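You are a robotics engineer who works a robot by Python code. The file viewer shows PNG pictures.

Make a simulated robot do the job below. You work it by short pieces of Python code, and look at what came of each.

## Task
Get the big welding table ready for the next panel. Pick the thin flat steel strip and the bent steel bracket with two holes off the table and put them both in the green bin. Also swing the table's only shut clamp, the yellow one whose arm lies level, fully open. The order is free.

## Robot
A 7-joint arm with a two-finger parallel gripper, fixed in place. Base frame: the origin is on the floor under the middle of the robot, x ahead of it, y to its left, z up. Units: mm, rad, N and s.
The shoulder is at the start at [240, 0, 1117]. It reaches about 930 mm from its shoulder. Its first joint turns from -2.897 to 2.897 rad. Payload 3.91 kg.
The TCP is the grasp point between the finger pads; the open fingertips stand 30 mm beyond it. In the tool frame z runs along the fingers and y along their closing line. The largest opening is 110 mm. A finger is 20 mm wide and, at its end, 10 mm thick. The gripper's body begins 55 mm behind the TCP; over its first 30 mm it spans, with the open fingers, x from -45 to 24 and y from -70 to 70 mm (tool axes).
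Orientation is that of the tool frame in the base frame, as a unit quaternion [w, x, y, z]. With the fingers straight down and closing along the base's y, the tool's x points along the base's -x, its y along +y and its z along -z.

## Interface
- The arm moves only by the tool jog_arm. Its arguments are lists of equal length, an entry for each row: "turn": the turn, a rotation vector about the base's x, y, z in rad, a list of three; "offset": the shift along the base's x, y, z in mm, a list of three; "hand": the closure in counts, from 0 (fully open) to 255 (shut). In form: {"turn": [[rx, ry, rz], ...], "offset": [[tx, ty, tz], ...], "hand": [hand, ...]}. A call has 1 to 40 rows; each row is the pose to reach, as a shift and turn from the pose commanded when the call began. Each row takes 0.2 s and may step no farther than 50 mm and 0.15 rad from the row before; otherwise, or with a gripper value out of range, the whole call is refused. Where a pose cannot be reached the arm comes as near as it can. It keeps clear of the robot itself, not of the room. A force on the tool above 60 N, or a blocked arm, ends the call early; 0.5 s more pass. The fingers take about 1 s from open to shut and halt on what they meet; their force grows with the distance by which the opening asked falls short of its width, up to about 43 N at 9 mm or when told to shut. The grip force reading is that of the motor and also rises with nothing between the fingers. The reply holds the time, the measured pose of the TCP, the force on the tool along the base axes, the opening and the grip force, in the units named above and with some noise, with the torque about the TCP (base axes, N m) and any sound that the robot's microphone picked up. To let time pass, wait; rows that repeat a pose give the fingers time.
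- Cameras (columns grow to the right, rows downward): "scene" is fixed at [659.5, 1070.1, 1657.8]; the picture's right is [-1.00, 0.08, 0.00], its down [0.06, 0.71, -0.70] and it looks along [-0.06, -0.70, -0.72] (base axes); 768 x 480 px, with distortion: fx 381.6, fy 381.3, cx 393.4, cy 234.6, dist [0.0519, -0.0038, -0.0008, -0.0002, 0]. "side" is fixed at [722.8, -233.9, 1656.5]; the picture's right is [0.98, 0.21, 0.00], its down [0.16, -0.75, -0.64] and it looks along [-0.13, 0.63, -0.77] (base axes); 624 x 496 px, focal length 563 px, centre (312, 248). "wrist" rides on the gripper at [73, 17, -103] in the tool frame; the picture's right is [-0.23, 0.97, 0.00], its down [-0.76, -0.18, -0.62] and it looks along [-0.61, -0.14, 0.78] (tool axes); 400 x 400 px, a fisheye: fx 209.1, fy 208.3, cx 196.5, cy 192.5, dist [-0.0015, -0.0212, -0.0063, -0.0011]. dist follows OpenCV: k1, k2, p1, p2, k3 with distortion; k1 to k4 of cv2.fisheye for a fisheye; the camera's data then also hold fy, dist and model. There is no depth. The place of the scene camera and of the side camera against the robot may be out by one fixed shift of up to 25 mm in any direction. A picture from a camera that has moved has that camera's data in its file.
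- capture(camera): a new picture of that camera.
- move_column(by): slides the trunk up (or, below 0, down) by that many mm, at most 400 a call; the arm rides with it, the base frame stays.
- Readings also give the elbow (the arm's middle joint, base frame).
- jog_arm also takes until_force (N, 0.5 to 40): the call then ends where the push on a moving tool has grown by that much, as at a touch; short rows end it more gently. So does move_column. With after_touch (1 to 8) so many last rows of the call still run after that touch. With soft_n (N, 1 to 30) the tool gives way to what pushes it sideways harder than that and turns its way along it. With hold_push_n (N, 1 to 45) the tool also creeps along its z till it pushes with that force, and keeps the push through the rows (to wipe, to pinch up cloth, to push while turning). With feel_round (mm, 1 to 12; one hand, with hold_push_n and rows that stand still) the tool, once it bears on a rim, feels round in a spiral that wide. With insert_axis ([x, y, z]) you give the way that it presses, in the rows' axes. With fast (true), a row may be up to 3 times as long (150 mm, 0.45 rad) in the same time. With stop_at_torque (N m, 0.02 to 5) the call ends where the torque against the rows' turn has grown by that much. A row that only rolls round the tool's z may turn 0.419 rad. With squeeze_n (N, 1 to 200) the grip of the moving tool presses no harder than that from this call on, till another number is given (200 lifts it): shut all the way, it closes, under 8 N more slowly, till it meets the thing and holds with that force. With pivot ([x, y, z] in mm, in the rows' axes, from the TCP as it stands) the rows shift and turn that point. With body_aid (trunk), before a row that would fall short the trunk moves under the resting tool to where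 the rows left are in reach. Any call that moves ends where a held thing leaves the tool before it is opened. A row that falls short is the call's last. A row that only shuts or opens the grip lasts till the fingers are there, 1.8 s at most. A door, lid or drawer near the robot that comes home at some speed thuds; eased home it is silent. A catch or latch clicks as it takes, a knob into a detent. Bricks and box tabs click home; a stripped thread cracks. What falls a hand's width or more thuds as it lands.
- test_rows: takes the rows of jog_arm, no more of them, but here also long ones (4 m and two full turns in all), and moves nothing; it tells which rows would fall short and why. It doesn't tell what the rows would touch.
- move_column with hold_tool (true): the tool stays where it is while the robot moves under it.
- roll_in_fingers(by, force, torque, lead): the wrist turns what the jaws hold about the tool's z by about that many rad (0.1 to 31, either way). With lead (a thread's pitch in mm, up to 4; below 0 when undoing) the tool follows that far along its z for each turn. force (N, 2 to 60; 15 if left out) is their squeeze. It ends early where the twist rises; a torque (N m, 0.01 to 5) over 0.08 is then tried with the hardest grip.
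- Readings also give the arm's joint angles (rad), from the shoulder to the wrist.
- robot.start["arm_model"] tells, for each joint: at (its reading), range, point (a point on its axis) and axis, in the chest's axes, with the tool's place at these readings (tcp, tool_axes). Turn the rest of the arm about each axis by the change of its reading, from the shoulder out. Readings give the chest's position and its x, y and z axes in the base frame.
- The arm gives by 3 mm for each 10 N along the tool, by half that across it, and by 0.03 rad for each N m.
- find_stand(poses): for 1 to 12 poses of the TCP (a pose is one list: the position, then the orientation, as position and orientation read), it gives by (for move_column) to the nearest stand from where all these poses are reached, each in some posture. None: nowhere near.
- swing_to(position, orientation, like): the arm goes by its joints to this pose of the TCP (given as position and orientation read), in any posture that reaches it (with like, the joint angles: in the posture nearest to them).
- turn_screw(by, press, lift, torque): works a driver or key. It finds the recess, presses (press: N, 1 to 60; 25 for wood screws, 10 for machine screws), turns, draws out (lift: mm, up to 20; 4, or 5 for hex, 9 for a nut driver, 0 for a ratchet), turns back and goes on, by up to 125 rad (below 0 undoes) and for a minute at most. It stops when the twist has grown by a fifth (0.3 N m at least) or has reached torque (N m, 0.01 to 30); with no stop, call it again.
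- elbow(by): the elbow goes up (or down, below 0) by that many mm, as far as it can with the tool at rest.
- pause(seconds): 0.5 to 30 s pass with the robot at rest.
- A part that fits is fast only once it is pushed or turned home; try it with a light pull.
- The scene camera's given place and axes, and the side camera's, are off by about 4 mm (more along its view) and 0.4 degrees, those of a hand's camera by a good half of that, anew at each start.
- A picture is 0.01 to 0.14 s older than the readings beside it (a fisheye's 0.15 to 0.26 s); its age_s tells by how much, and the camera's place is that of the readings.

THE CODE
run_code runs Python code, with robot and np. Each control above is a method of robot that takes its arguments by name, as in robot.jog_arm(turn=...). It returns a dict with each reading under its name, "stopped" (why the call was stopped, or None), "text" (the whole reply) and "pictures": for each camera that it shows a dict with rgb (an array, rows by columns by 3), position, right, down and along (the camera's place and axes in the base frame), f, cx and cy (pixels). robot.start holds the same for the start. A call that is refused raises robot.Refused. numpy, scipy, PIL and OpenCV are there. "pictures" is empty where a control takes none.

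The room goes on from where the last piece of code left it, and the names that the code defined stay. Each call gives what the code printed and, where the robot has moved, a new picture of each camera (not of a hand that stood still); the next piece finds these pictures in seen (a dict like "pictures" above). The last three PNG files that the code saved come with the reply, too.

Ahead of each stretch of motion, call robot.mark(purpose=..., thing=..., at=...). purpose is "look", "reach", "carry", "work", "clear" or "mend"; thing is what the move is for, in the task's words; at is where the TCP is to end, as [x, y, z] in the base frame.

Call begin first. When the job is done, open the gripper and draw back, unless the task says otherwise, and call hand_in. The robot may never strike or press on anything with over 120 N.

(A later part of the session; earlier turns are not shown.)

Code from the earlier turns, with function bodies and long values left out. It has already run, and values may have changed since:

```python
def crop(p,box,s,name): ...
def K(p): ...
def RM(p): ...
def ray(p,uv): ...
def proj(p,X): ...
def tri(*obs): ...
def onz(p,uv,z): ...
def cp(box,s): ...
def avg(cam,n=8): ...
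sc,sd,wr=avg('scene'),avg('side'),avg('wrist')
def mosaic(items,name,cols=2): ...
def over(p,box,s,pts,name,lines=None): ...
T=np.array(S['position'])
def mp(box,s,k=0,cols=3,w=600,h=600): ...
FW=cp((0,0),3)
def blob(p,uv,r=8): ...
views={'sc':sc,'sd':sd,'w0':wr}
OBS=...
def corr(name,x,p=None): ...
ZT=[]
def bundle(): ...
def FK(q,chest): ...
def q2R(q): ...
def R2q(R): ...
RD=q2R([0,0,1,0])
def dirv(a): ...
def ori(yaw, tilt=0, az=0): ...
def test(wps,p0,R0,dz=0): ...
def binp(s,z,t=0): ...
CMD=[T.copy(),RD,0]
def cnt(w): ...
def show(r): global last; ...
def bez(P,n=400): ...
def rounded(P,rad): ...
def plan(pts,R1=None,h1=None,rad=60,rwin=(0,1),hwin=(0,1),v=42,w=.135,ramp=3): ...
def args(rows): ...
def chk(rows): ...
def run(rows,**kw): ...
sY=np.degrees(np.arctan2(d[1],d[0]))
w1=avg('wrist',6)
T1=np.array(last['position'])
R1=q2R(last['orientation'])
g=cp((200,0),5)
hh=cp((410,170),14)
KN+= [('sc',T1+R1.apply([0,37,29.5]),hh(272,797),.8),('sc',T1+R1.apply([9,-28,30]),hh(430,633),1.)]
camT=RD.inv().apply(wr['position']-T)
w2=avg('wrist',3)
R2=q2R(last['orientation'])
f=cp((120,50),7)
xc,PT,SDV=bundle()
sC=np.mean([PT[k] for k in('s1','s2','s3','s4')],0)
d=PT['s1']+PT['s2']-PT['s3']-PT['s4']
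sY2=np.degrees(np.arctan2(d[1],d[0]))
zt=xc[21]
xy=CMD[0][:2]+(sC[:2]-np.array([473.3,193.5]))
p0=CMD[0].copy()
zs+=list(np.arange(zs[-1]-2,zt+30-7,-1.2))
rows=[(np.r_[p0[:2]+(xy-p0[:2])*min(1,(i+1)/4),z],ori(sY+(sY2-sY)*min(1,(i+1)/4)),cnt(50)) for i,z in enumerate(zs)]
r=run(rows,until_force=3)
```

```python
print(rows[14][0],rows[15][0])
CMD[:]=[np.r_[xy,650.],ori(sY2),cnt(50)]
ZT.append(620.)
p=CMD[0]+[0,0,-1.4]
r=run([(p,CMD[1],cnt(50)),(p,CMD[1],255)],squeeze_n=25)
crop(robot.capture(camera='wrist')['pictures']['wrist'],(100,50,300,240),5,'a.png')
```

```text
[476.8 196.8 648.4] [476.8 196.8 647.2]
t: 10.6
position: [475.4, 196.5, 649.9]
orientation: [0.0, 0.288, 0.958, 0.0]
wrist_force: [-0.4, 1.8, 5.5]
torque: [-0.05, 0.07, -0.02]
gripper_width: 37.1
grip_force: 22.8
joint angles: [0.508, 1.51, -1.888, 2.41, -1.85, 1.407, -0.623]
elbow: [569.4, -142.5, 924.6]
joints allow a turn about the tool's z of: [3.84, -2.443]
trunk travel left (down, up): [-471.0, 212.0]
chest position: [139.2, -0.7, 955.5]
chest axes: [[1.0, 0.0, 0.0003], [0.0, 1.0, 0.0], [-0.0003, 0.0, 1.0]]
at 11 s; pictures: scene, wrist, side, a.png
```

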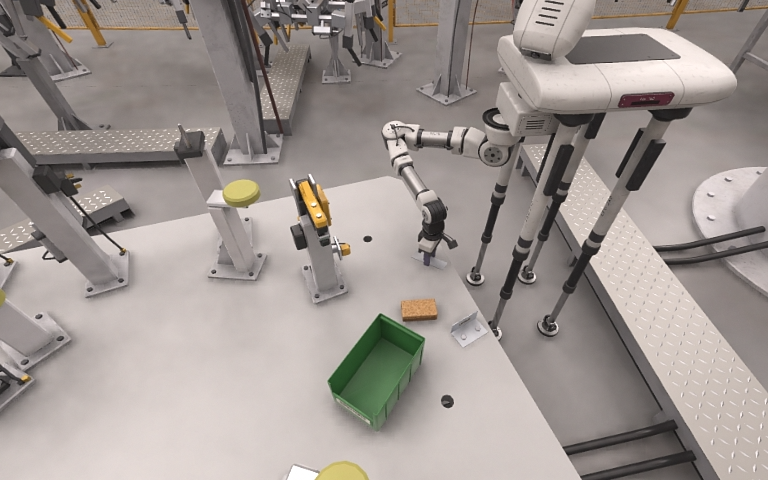

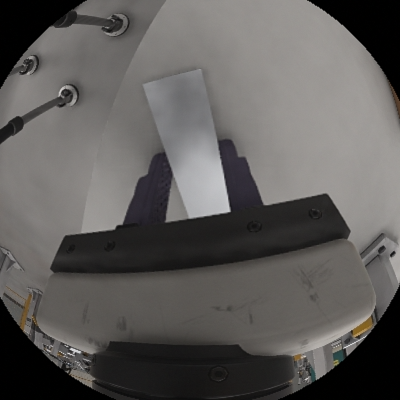

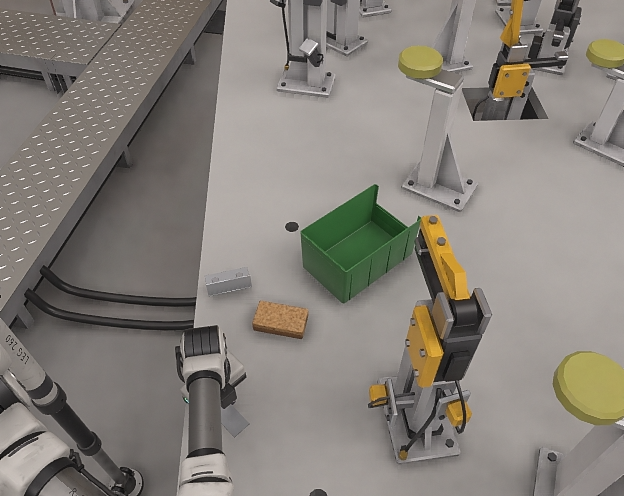

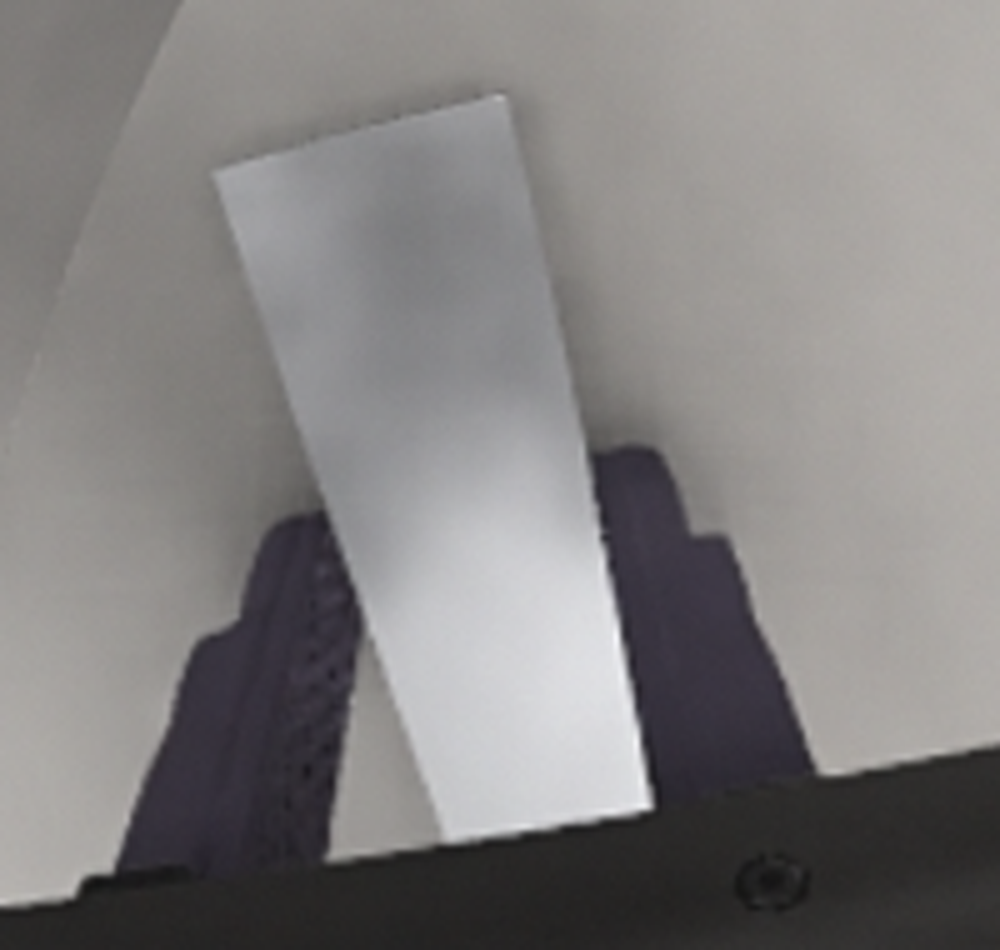

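```python
xc,PT,SDV=bundle()
bn=(PT['bin1']+PT['bin2'])/2; bf=(PT['bin3']+PT['bin4'])/2; bu=(bf-bn);bu[2]=0;bu/=np.linalg.norm(bu); ba=np.degrees(np.arctan2(bu[1],bu[0]));print(bn,bf,ba)
robot.mark(purpose='carry',thing='thin flat steel strip',at=binp(85,663).tolist())
p=CMD[0].copy()
r=run([(p+[0,0,z],CMD[1],255) for z in (4,13,25)])
```

```text
x [18.29, 10.34, 10.41, -0.64, -1.16, -2.36, 0.0, -0.05, 0.01, 0.34, -0.01, 3.35, 0.28, -0.22, 0.08, 0.08, 1.15, -1.69, 0.06, -0.17, 0.03, 620.1] sd z 0.485470521578796 rms 0.576900493989274
[609.2 528.  742.1] [748.1 710.4 744.9] 52.696994900464375
t: 11.6
position: [474.6, 196.1, 673.6]
orientation: [0.001, 0.287, 0.958, 0.0]
wrist_force: [-0.2, -0.7, -0.8]
torque: [-0.05, 0.0, 0.01]
gripper_width: 37.1
grip_force: 23.0
joint angles: [0.518, 1.543, -1.824, 2.435, -1.784, 1.429, -0.621]
elbow: [571.2, -147.1, 935.7]
joints allow a turn about the tool's z of: [3.84, -2.443]
trunk travel left (down, up): [-471.0, 212.0]
chest position: [139.4, -0.7, 955.3]
chest axes: [[1.0, 0.0, 0.0], [0.0, 1.0, 0.0], [0.0, 0.0, 1.0]]
at 12 s; pictures: scene, wrist, side
```

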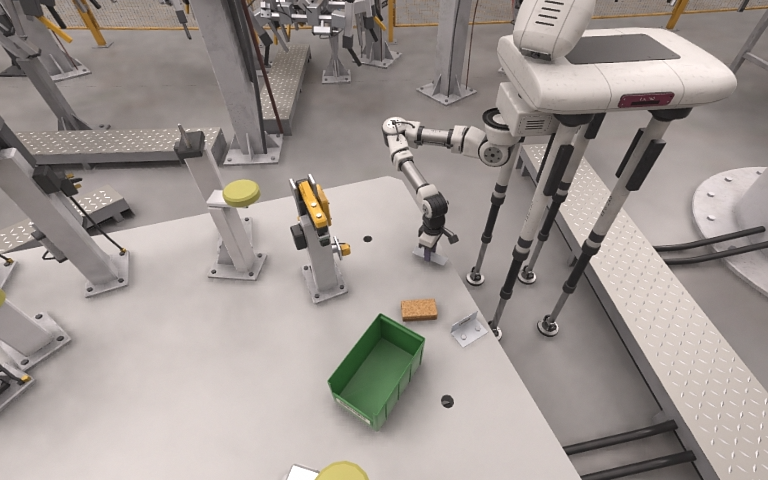

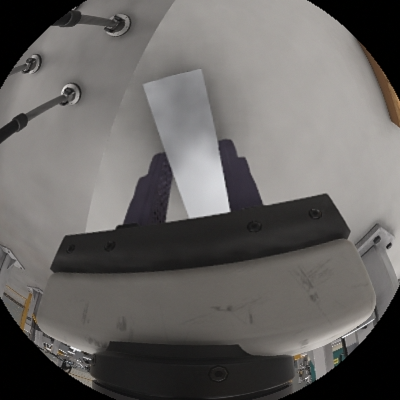

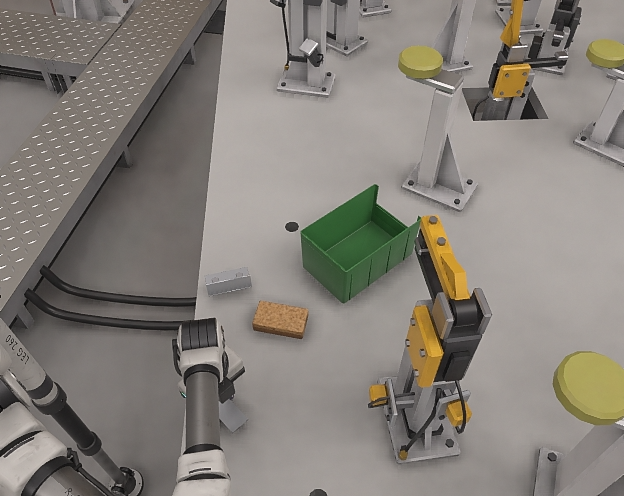

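```python
Rb=ori(ba-180,7,ba)
rows=plan([[545,350,828],binp(88,822)],Rb,rad=150,v=38,w=.125)
if chk(rows+[(binp(88,655),Rb,255)]):
    r=run(rows)
    w3=avg('wrist',3)
    over(corr('w3',xc,w3),(0,0,400,400),3,[PT[k] for k in('bin1','bin2','bin3','bin4','bt1','bt2','bf1','bf2','h1')],'a.png')
```

```text
18 rows: every row is in reach
t: 15.7
position: [660.5, 597.4, 821.6]
orientation: [-0.027, 0.894, 0.443, 0.055]
wrist_force: [0.1, -0.4, -1.8]
torque: [0.0, 0.03, -0.02]
gripper_width: 37.1
grip_force: 22.0
joint angles: [-0.658, 1.676, -1.585, 0.599, -1.543, 1.534, 0.34]
elbow: [502.5, 246.1, 996.4]
joints allow a turn about the tool's z of: [2.618, -3.316]
trunk travel left (down, up): [-471.0, 212.0]
chest position: [139.0, 1.1, 956.4]
chest axes: [[1.0, 0.0, 0.0], [0.0, 1.0, -0.0001], [0.0, 0.0001, 1.0]]
at 16 s; pictures: scene, wrist, side, a.png
```

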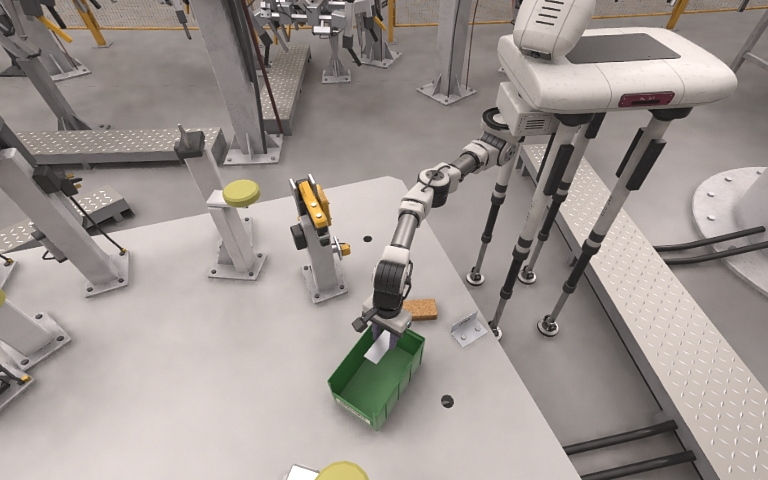

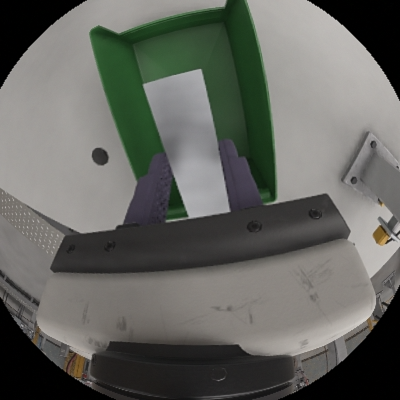

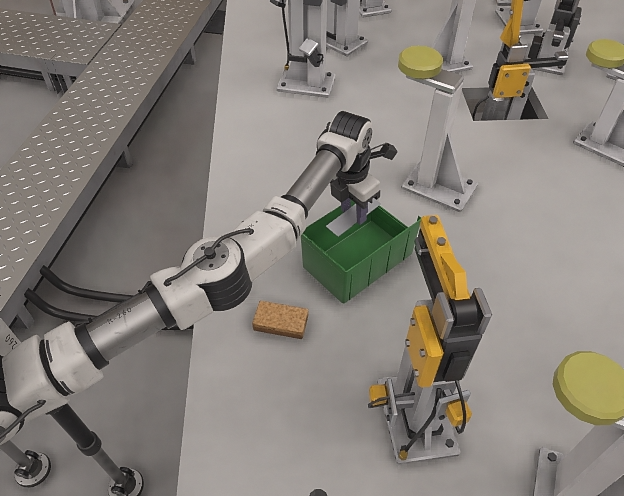

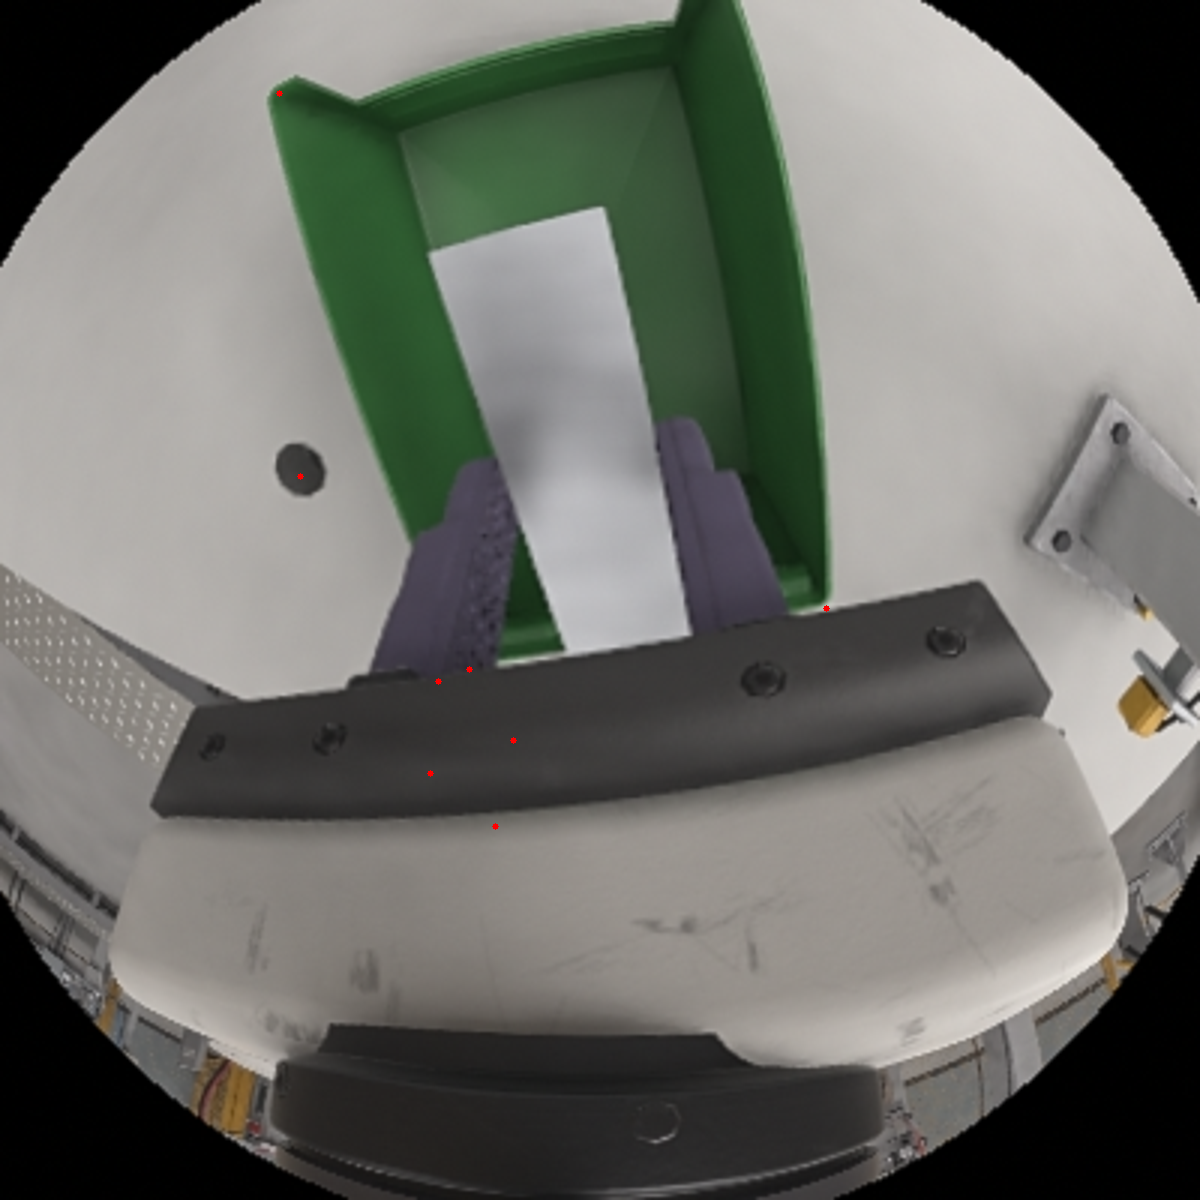

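```python
views['w3']=w3
OBS['h1']['w3']=FW(300,468);OBS['cb1']['w3']=FW(1063,542);OBS['cb2']['w3']=FW(1121,433);OBS['bin1']['w3']=FW(827,600);OBS['bin3']['w3']=FW(275,95)
xc,PT,SDV=bundle()
for k in('bolt1','bolt2','chA1','chA2','chB1','chB2','bt1','bt2','bf1','bf2'): print(k,PT[k])
W3=corr('w3',xc)
def tob(X): d=X-bn; return np.array([d@bu,d@dirv(ba+90),X[2]])
for n,uv in dict(l1=(272,105),l2=(330,330),l3=(410,535),r1=(828,590),r2=(815,350),r3=(760,70),lip=(790,568),lip2=(530,625)).items(): print(n,tob(onz(W3,FW(*uv),743)))
for n,uv in dict(fl=(400,135),fr=(672,67),nr=(750,475)).items(): print(n,tob(onz(W3,FW(*uv),623)))
T3=np.array(last['position']);R3=q2R(last['orientation']);print('tcp',tob(T3))
sd3=corr('sd',xc,avg('side',4));sc3=corr('sc',xc,avg('scene',4))
def boxl(T,R,x,y,z):
    L=[[T+R.apply([a,b,c]) for a,b in((x[0],y[0]),(x[0],y[1]),(x[1],y[1]),(x[1],y[0]),(x[0],y[0]))] for c in z]
    return L+[[L[0][i],L[1][i]] for i in range(4)]
over(sd3,(305,130,405,245),9,[],'a.png',boxl(T3,R3,(-45,-25),(-58,-26),(-70,-115)))
over(corr('sc',xc),(505,50,615,150),9,[],'b.png',boxl(T,RD,(-45,-25),(-58,-26),(-70,-115)))
```

```text
x [18.67, 9.8, 11.01, -1.11, -0.54, -4.7, 0.0, -0.03, -0.08, -0.35, 0.63, 1.97, 0.24, -0.32, 0.05, 0.67, 1.62, -1.87, 0.11, -0.13, -0.05, 619.9] sd z 0.47828074749438737 rms 0.6022052216685633
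bolt1 [ 804.8  382.8 1039. ]
bolt2 [ 819.4  342.3 1039.3]
chA1 [ 888.8  226.6 1035.3]
chA2 [ 873.8  268.9 1035.1]
chB1 [ 839.7  208.9 1035.2]
chB2 [ 825.   251.3 1035.5]
bt1 [454.6 492.3 660.9]
bt2 [366.  447.2 660.5]
bf1 [429.5 543.6 621.7]
bf2 [340.  498.3 621.9]
l1 [226.3  72.2 743. ]
l2 [141.3  74.  743. ]
l3 [ 63.3  72.4 743. ]
r1 [  7.8 -73.2 743. ]
r2 [ 99.3 -74.6 743. ]
r3 [191.9 -74.5 743. ]
lip [ 20.8 -58.7 743. ]
lip2 [ 16.3  40.6 743. ]
fl [225.7  65.9 623. ]
fr [226.6 -67.8 623. ]
nr [  6.4 -66.3 623. ]
tcp [ 86.3   1.2 821.6]
at 16 s; pictures: a.png, b.png
```

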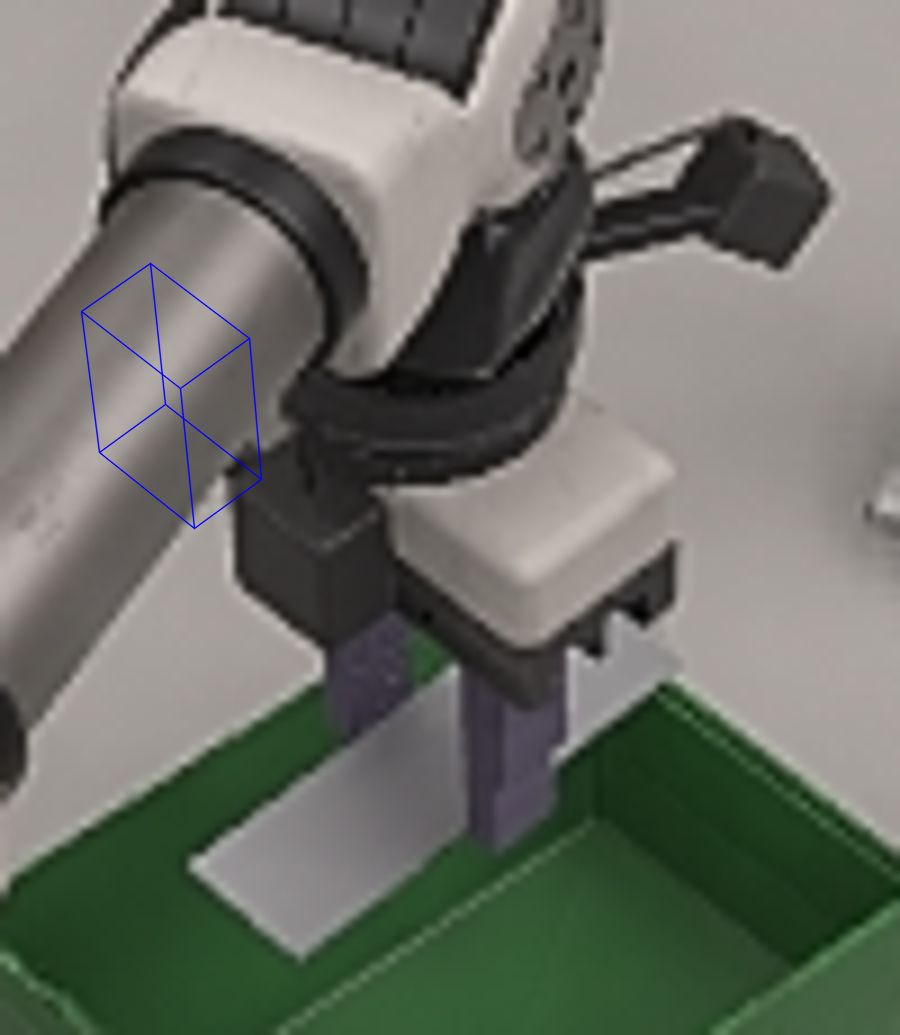

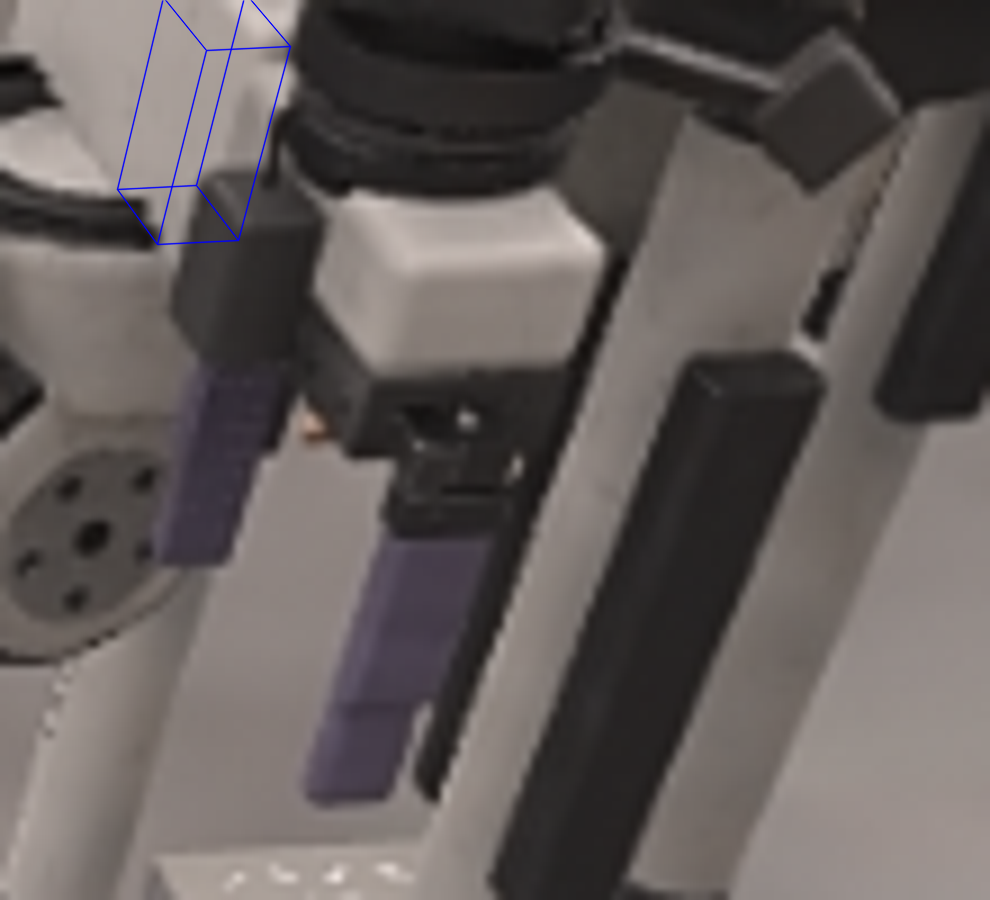

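```python
tgt=binp(94,660,-4)
rows=plan([binp(94,790,-4),tgt],Rb,rad=20,v=32,ramp=3.5)
if chk(rows):
    robot.mark(purpose='carry',thing='thin flat steel strip',at=tgt.tolist())
    r=run(rows)
    crop(robot.capture(camera='wrist')['pictures']['wrist'],(0,0,400,280),3,'a.png')
```

```text
9 rows: every row is in reach
t: 17.9
position: [666.9, 599.8, 661.1]
orientation: [-0.028, 0.894, 0.443, 0.055]
wrist_force: [-0.4, 0.0, -0.9]
torque: [0.0, 0.03, 0.01]
gripper_width: 37.1
grip_force: 22.9
joint angles: [-0.726, 1.452, -1.641, 0.454, -1.593, 1.314, 0.269]
elbow: [480.8, 263.5, 912.9]
joints allow a turn about the tool's z of: [2.618, -3.142]
trunk travel left (down, up): [-471.0, 212.0]
chest position: [139.0, 1.0, 956.4]
chest axes: [[1.0, 0.0, -0.0001], [0.0, 1.0, 0.0], [0.0001, 0.0, 1.0]]
at 18 s; pictures: scene, wrist, side, a.png
```

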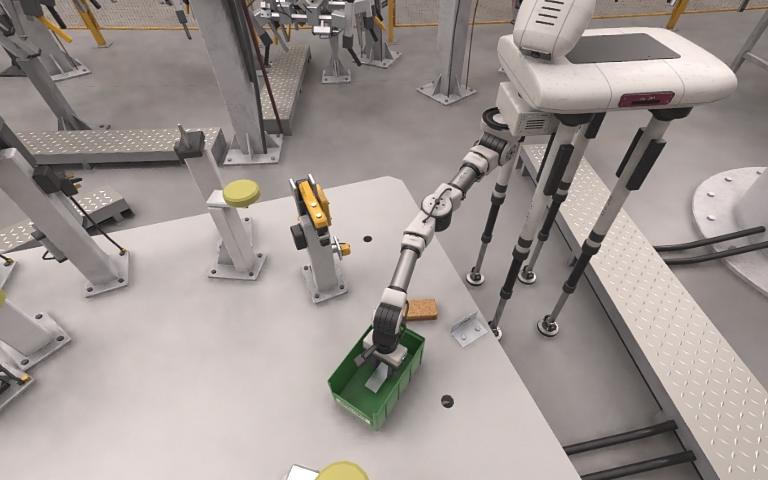

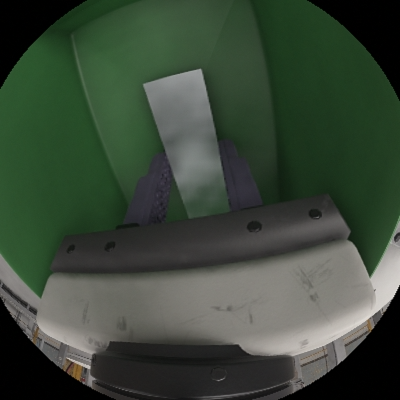

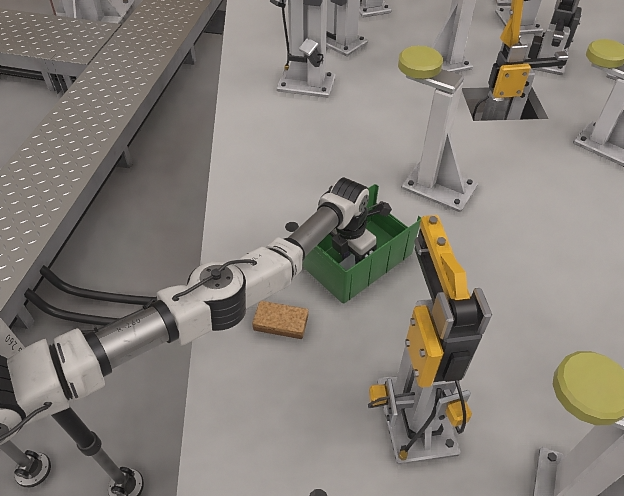

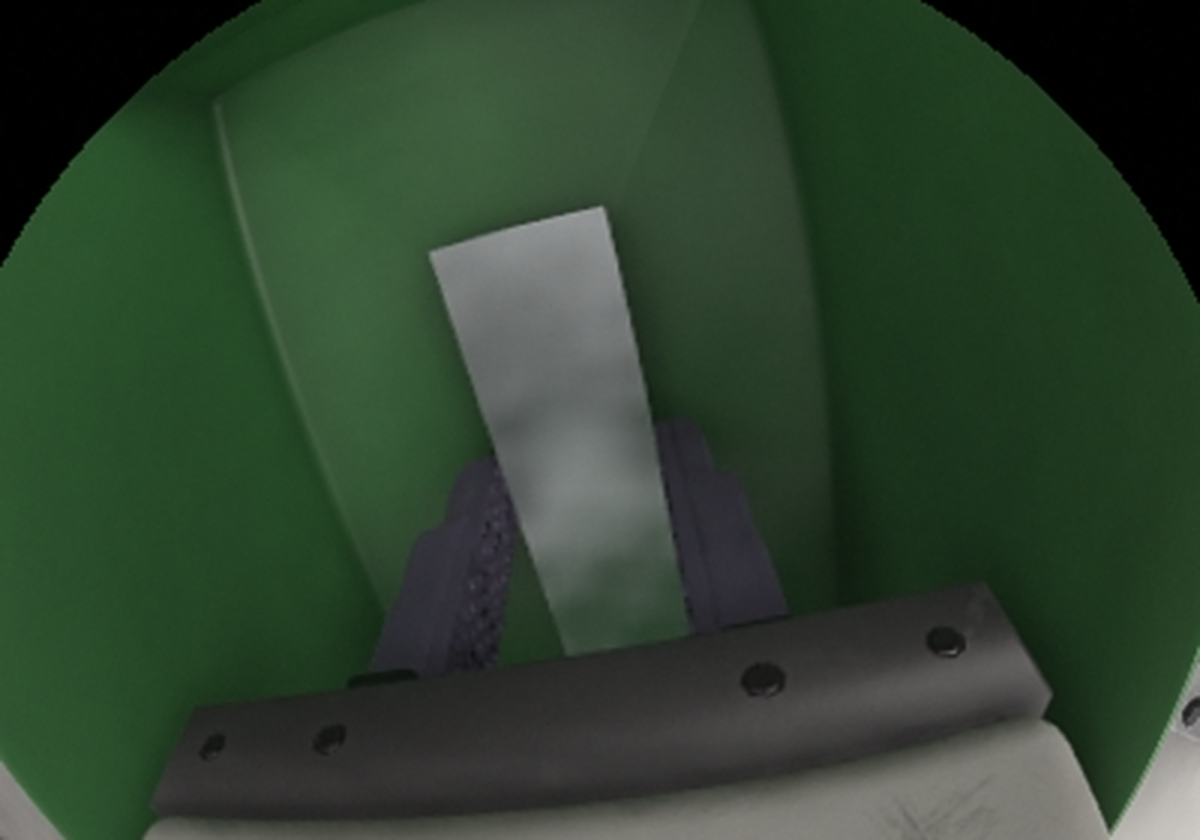

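```python
robot.mark(purpose='clear',thing='thin flat steel strip',at=(CMD[0]+[0,0,-1.5]).tolist())
r=run([(CMD[0]+[0,0,-1.5],Rb,255),(CMD[0]+[0,0,-1.5],Rb,cnt(48))])
crop(robot.capture(camera='wrist')['pictures']['wrist'],(0,0,400,280),2,'b.png')
bC=(PT['bt1']+PT['bt2'])/2; d=PT['bt1']-PT['bt2']+PT['bf1']-PT['bf2']; bY=np.degrees(np.arctan2(d[1],d[0])); print(bC,bY)
rows=plan([binp(92,830,-3),[bC[0]+15,bC[1]+8,825],[bC[0]+1,bC[1]+1,725]],ori(bY-180),cnt(28),rad=[70,80],rwin=(.36,.92),hwin=(.4,.8))
if r['gripper_width']>44 and chk(rows):
    robot.mark(purpose='reach',thing='bent steel bracket with two holes',at=[float(bC[0]),float(bC[1]),665.])
    r=run(rows)
    w4=avg('wrist',3)
    over(corr('w4',xc,w4),(60,20,300,240),5,[PT[k] for k in('bt1','bt2','bf1','bf2','bh1','bh2')],'a.png')
```

```text
t: 18.9
position: [666.5, 599.2, 658.3]
orientation: [-0.028, 0.894, 0.443, 0.055]
wrist_force: [-0.7, 0.8, 0.1]
torque: [-0.04, 0.0, 0.02]
gripper_width: 48.1
grip_force: 0.0
joint angles: [-0.73, 1.45, -1.641, 0.449, -1.593, 1.312, 0.267]
elbow: [481.2, 265.6, 913.3]
joints allow a turn about the tool's z of: [2.618, -3.142]
trunk travel left (down, up): [-471.0, 212.0]
chest position: [139.0, 1.0, 956.4]
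chest axes: [[1.0, 0.0, 0.0], [0.0, 1.0, 0.0], [0.0, 0.0, 1.0]]
[410.3 469.8 660.7] 26.926678103424177
15 rows: every row is in reach
t: 22.3
position: [410.1, 469.7, 725.1]
orientation: [-0.001, 0.972, 0.233, -0.002]
wrist_force: [0.5, -0.4, 0.9]
torque: [0.0, 0.0, 0.02]
gripper_width: 28.3
grip_force: 0.1
joint angles: [-0.321, 1.613, -1.67, 1.813, -1.553, 1.461, 1.658]
elbow: [571.1, 147.1, 966.2]
joints allow a turn about the tool's z of: [1.396, -4.538]
trunk travel left (down, up): [-471.0, 212.0]
chest position: [140.5, 1.0, 955.2]
chest axes: [[1.0, 0.0, 0.0], [0.0, 1.0, 0.0], [0.0, 0.0, 1.0]]
at 22 s; pictures: scene, wrist, side, b.png, a.png
```

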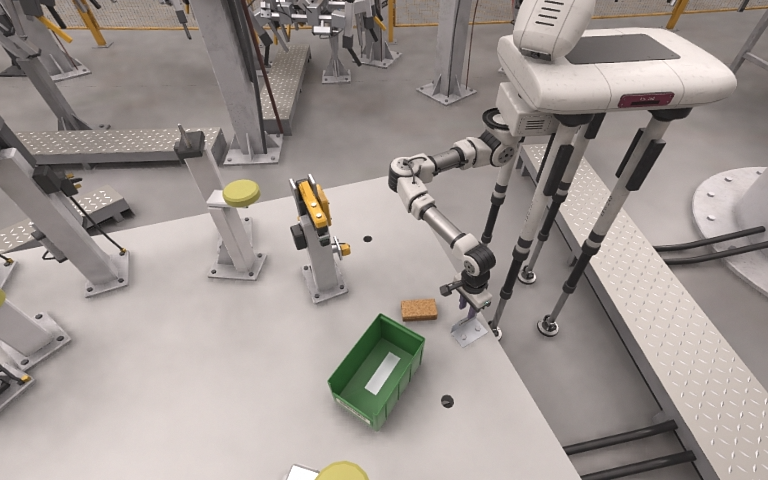

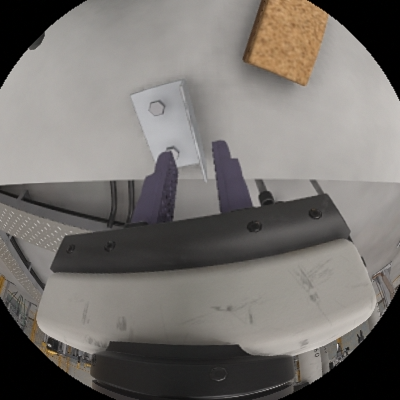

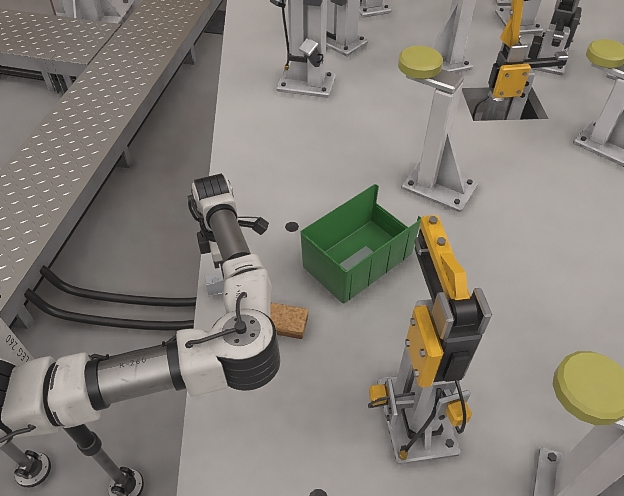

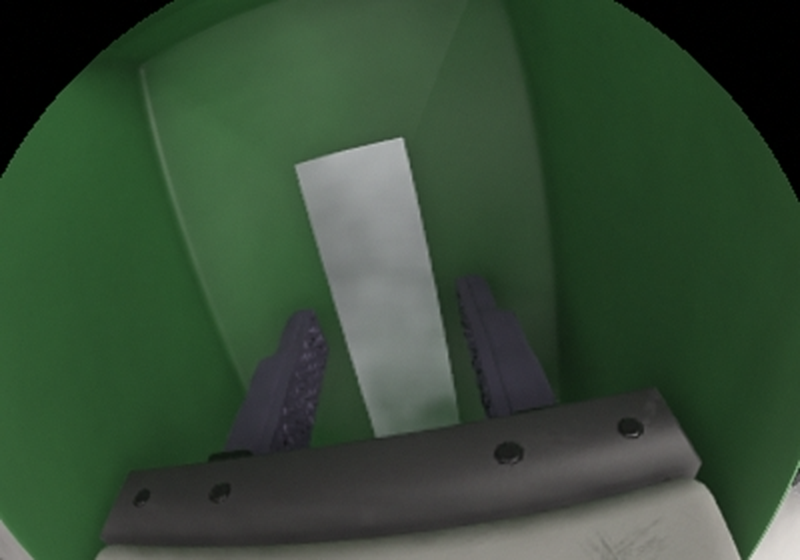

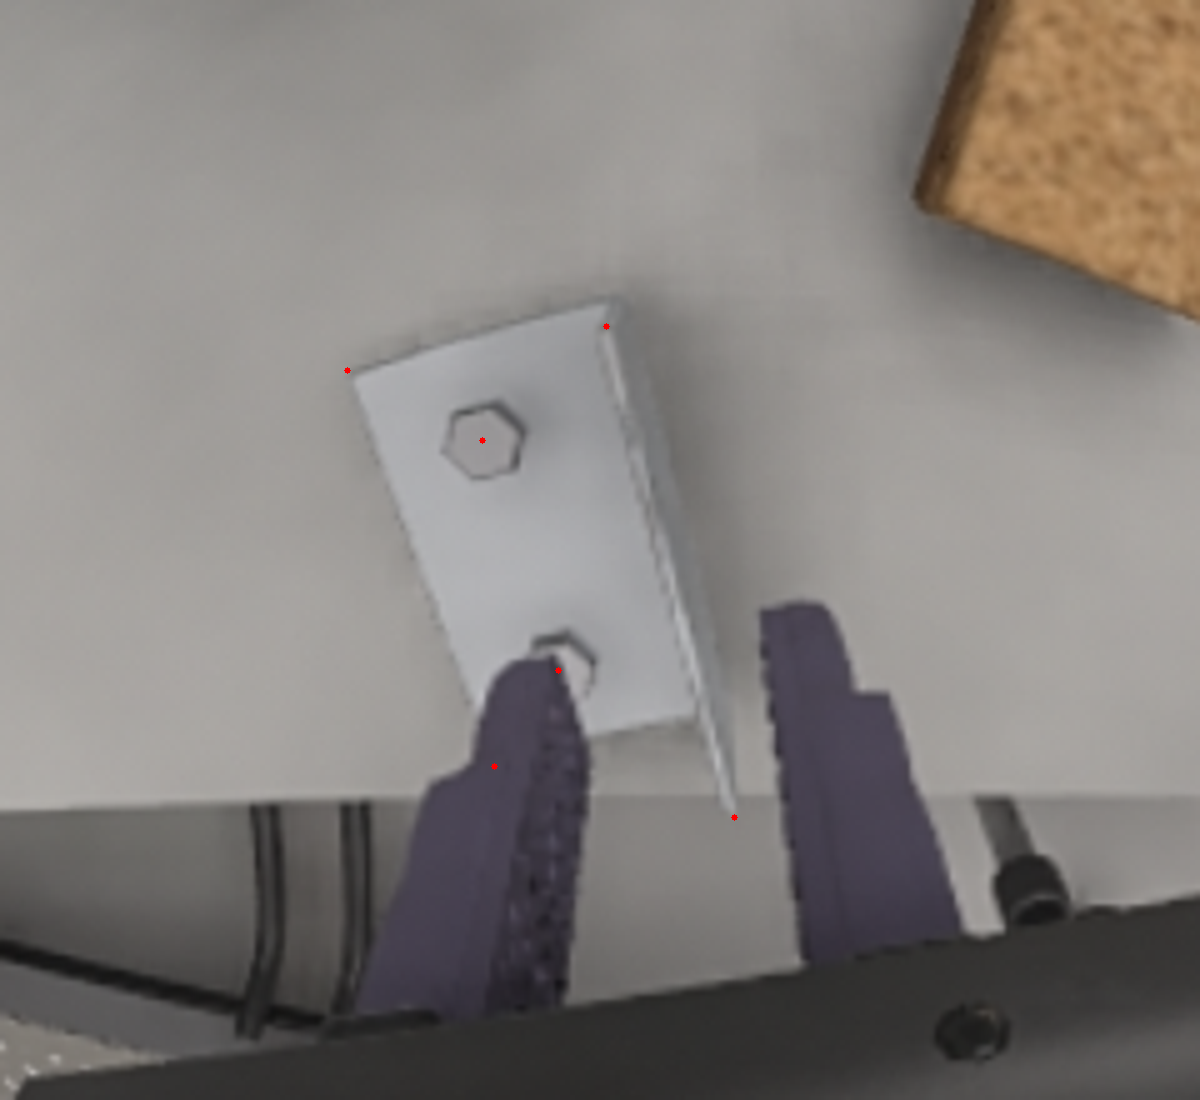

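```python
f=cp((60,20),5); views['w4']=w4
OBS['bt1']['w4']=f(604,330);OBS['bt2']['w4']=f(730,812);OBS['bf1']['w4']=f(351,375);OBS['bh1']['w4']=f(483,440)
xc,PT,SDV=bundle()
bC=(PT['bt1']+PT['bt2'])/2; print(bC)
Rg=ori(bY-180,7,bY)
tgt=np.r_[bC[:2]+[1.2,1.0],662]-dirv(bY)*2
rows=plan([tgt],Rg,cnt(18),rwin=(0,.8),v=25,ramp=2)
robot.mark(purpose='reach',thing='bent steel bracket with two holes',at=tgt.tolist())
r=run(rows)
if not r['stopped'] and abs(r['wrist_force'][2])<4:
    r=run([(tgt,Rg,255)],squeeze_n=35)
crop(robot.capture(camera='wrist')['pictures']['wrist'],(60,20,300,240),4,'a.png')
```

```text
x [18.71, 10.07, 11.01, -0.99, -0.55, -4.7, 0.0, -0.03, -0.08, -0.23, 0.64, 1.96, 0.25, -0.3, 0.06, 0.66, 1.67, -2.23, 0.11, -0.12, -0.04, 619.87] sd z 0.4793786527466834 rms 0.6005043391570849
[410.  470.2 660. ]
t: 23.6
position: [408.7, 469.6, 661.0]
orientation: [-0.014, 0.97, 0.234, 0.06]
wrist_force: [0.5, -0.2, 0.9]
torque: [0.0, -0.02, 0.02]
gripper_width: 18.6
grip_force: 0.0
joint angles: [-0.349, 1.569, -1.806, 1.85, -1.763, 1.368, 1.763]
elbow: [567.2, 154.3, 947.9]
joints allow a turn about the tool's z of: [1.222, -4.712]
trunk travel left (down, up): [-471.0, 212.0]
chest position: [140.6, 1.0, 955.2]
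chest axes: [[1.0, 0.0, -0.0001], [0.0, 1.0, 0.0], [0.0001, 0.0, 1.0]]
t: 24.8
position: [408.9, 470.3, 661.7]
orientation: [-0.014, 0.97, 0.234, 0.06]
wrist_force: [0.4, 0.3, 0.4]
mean force: [0.31, 0.13, 0.06]
torque: [0.02, -0.02, -0.01]
gripper_width: 2.6
grip_force: 43.1
joint angles: [-0.349, 1.569, -1.805, 1.85, -1.761, 1.368, 1.763]
elbow: [567.5, 158.3, 949.1]
joints allow a turn about the tool's z of: [1.222, -4.712]
trunk travel left (down, up): [-471.0, 212.0]
chest position: [140.5, 1.0, 955.2]
chest axes: [[1.0, 0.0, 0.0], [0.0, 1.0, 0.0], [0.0, 0.0, 1.0]]
at 25 s; pictures: scene, wrist, side, a.png
```

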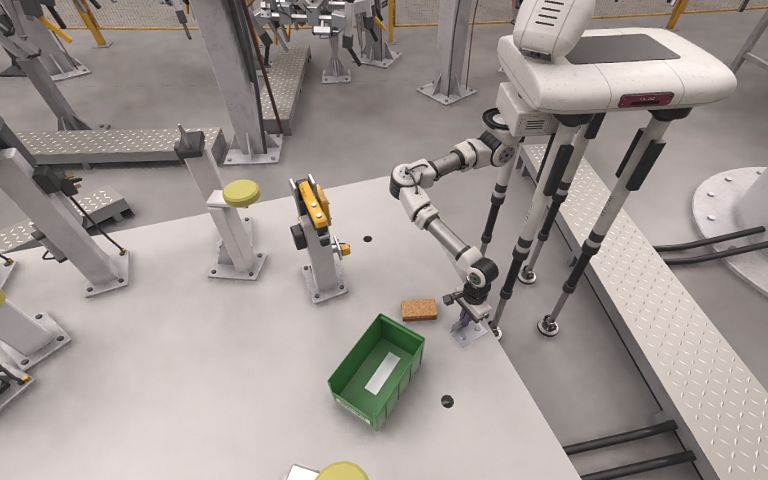

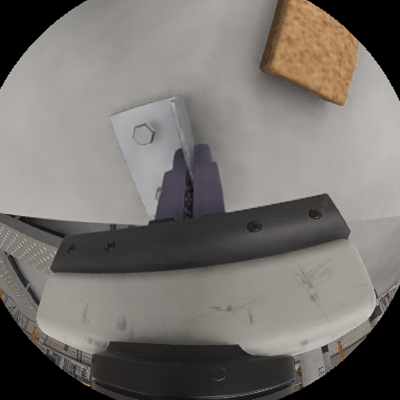

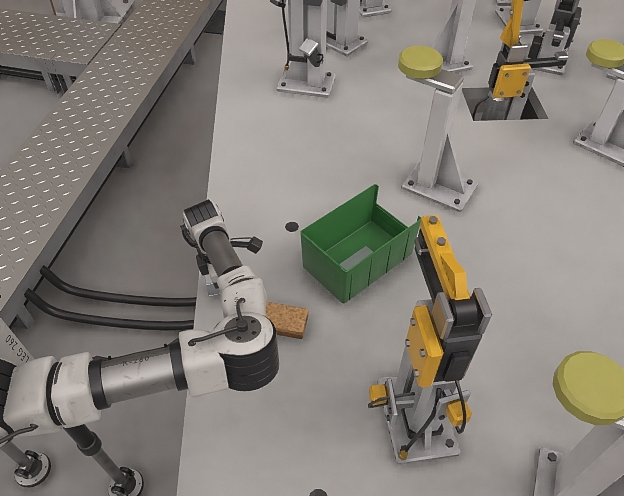

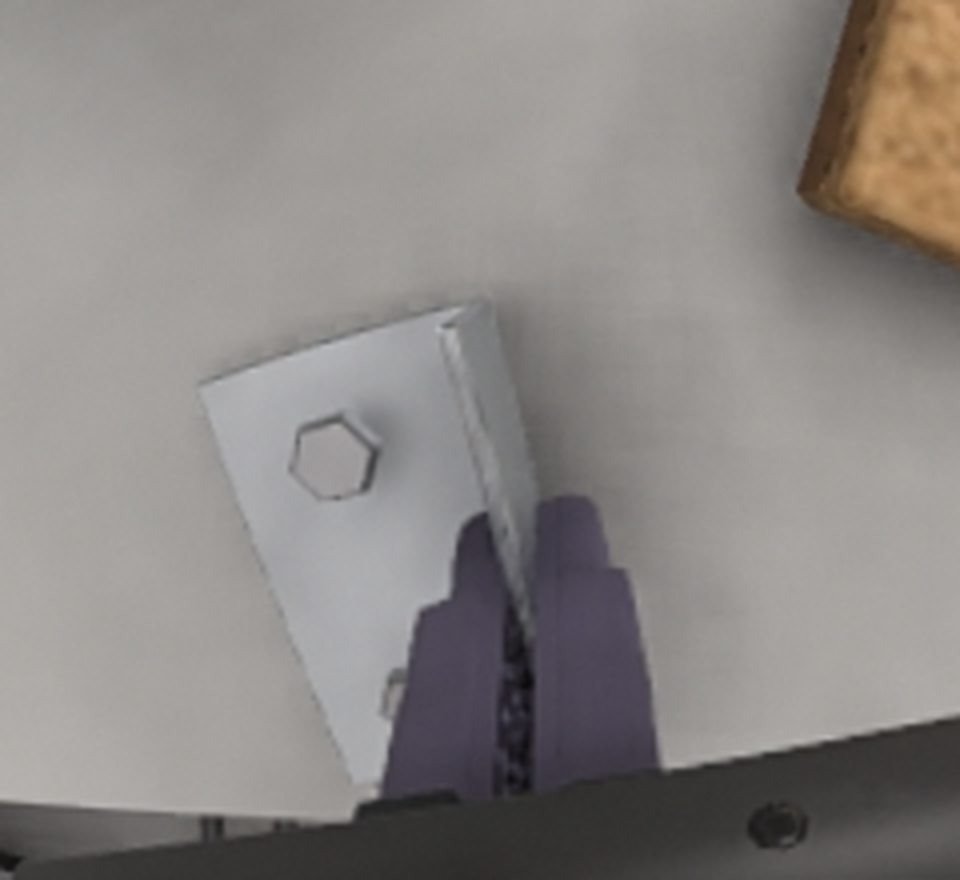

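```python
tgt=binp(92,666,-5)
robot.mark(purpose='carry',thing='bent steel bracket with two holes',at=tgt.tolist())
p=CMD[0].copy()
r=run([(p+[0,0,z],Rg,255) for z in (4,9)],until_force=12)
if not r['stopped'] and r['wrist_force'][2]>-6:
    rows=plan([p+[12,6,165],binp(92,828,-5),binp(92,800,-5)],Rb,rad=[90,40],rwin=(.12,.85),ramp=2.5)
    if chk(rows+[(tgt,Rb,255)]):
        r=run(rows)
        crop(robot.capture(camera='wrist')['pictures']['wrist'],(0,0,400,280),3,'a.png')
```

```text
t: 25.7
position: [407.6, 468.9, 670.0]
orientation: [-0.013, 0.97, 0.233, 0.06]
wrist_force: [0.3, -0.9, -2.5]
torque: [-0.07, -0.01, 0.01]
gripper_width: 2.6
grip_force: 42.6
joint angles: [-0.347, 1.581, -1.791, 1.857, -1.745, 1.381, 1.763]
elbow: [570.3, 157.6, 953.8]
joints allow a turn about the tool's z of: [1.222, -4.712]
trunk travel left (down, up): [-471.0, 212.0]
chest position: [140.6, 1.1, 955.2]
chest axes: [[1.0, 0.0, -0.0002], [0.0, 1.0, -0.0001], [0.0002, 0.0001, 1.0]]
14 rows: every row is in reach
t: 28.7
position: [669.1, 598.5, 798.5]
orientation: [-0.027, 0.895, 0.442, 0.056]
wrist_force: [-0.3, 0.7, -2.6]
torque: [-0.06, -0.04, 0.01]
gripper_width: 2.6
grip_force: 43.2
joint angles: [-0.677, 1.648, -1.599, 0.546, -1.543, 1.506, 0.304]
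elbow: [495.6, 254.1, 980.9]
joints allow a turn about the tool's z of: [2.618, -3.316]
trunk travel left (down, up): [-471.0, 212.0]
chest position: [139.3, 0.4, 956.1]
chest axes: [[1.0, 0.0, -0.0003], [0.0, 1.0, -0.0002], [0.0003, 0.0002, 1.0]]
at 29 s; pictures: scene, wrist, side, a.png
```

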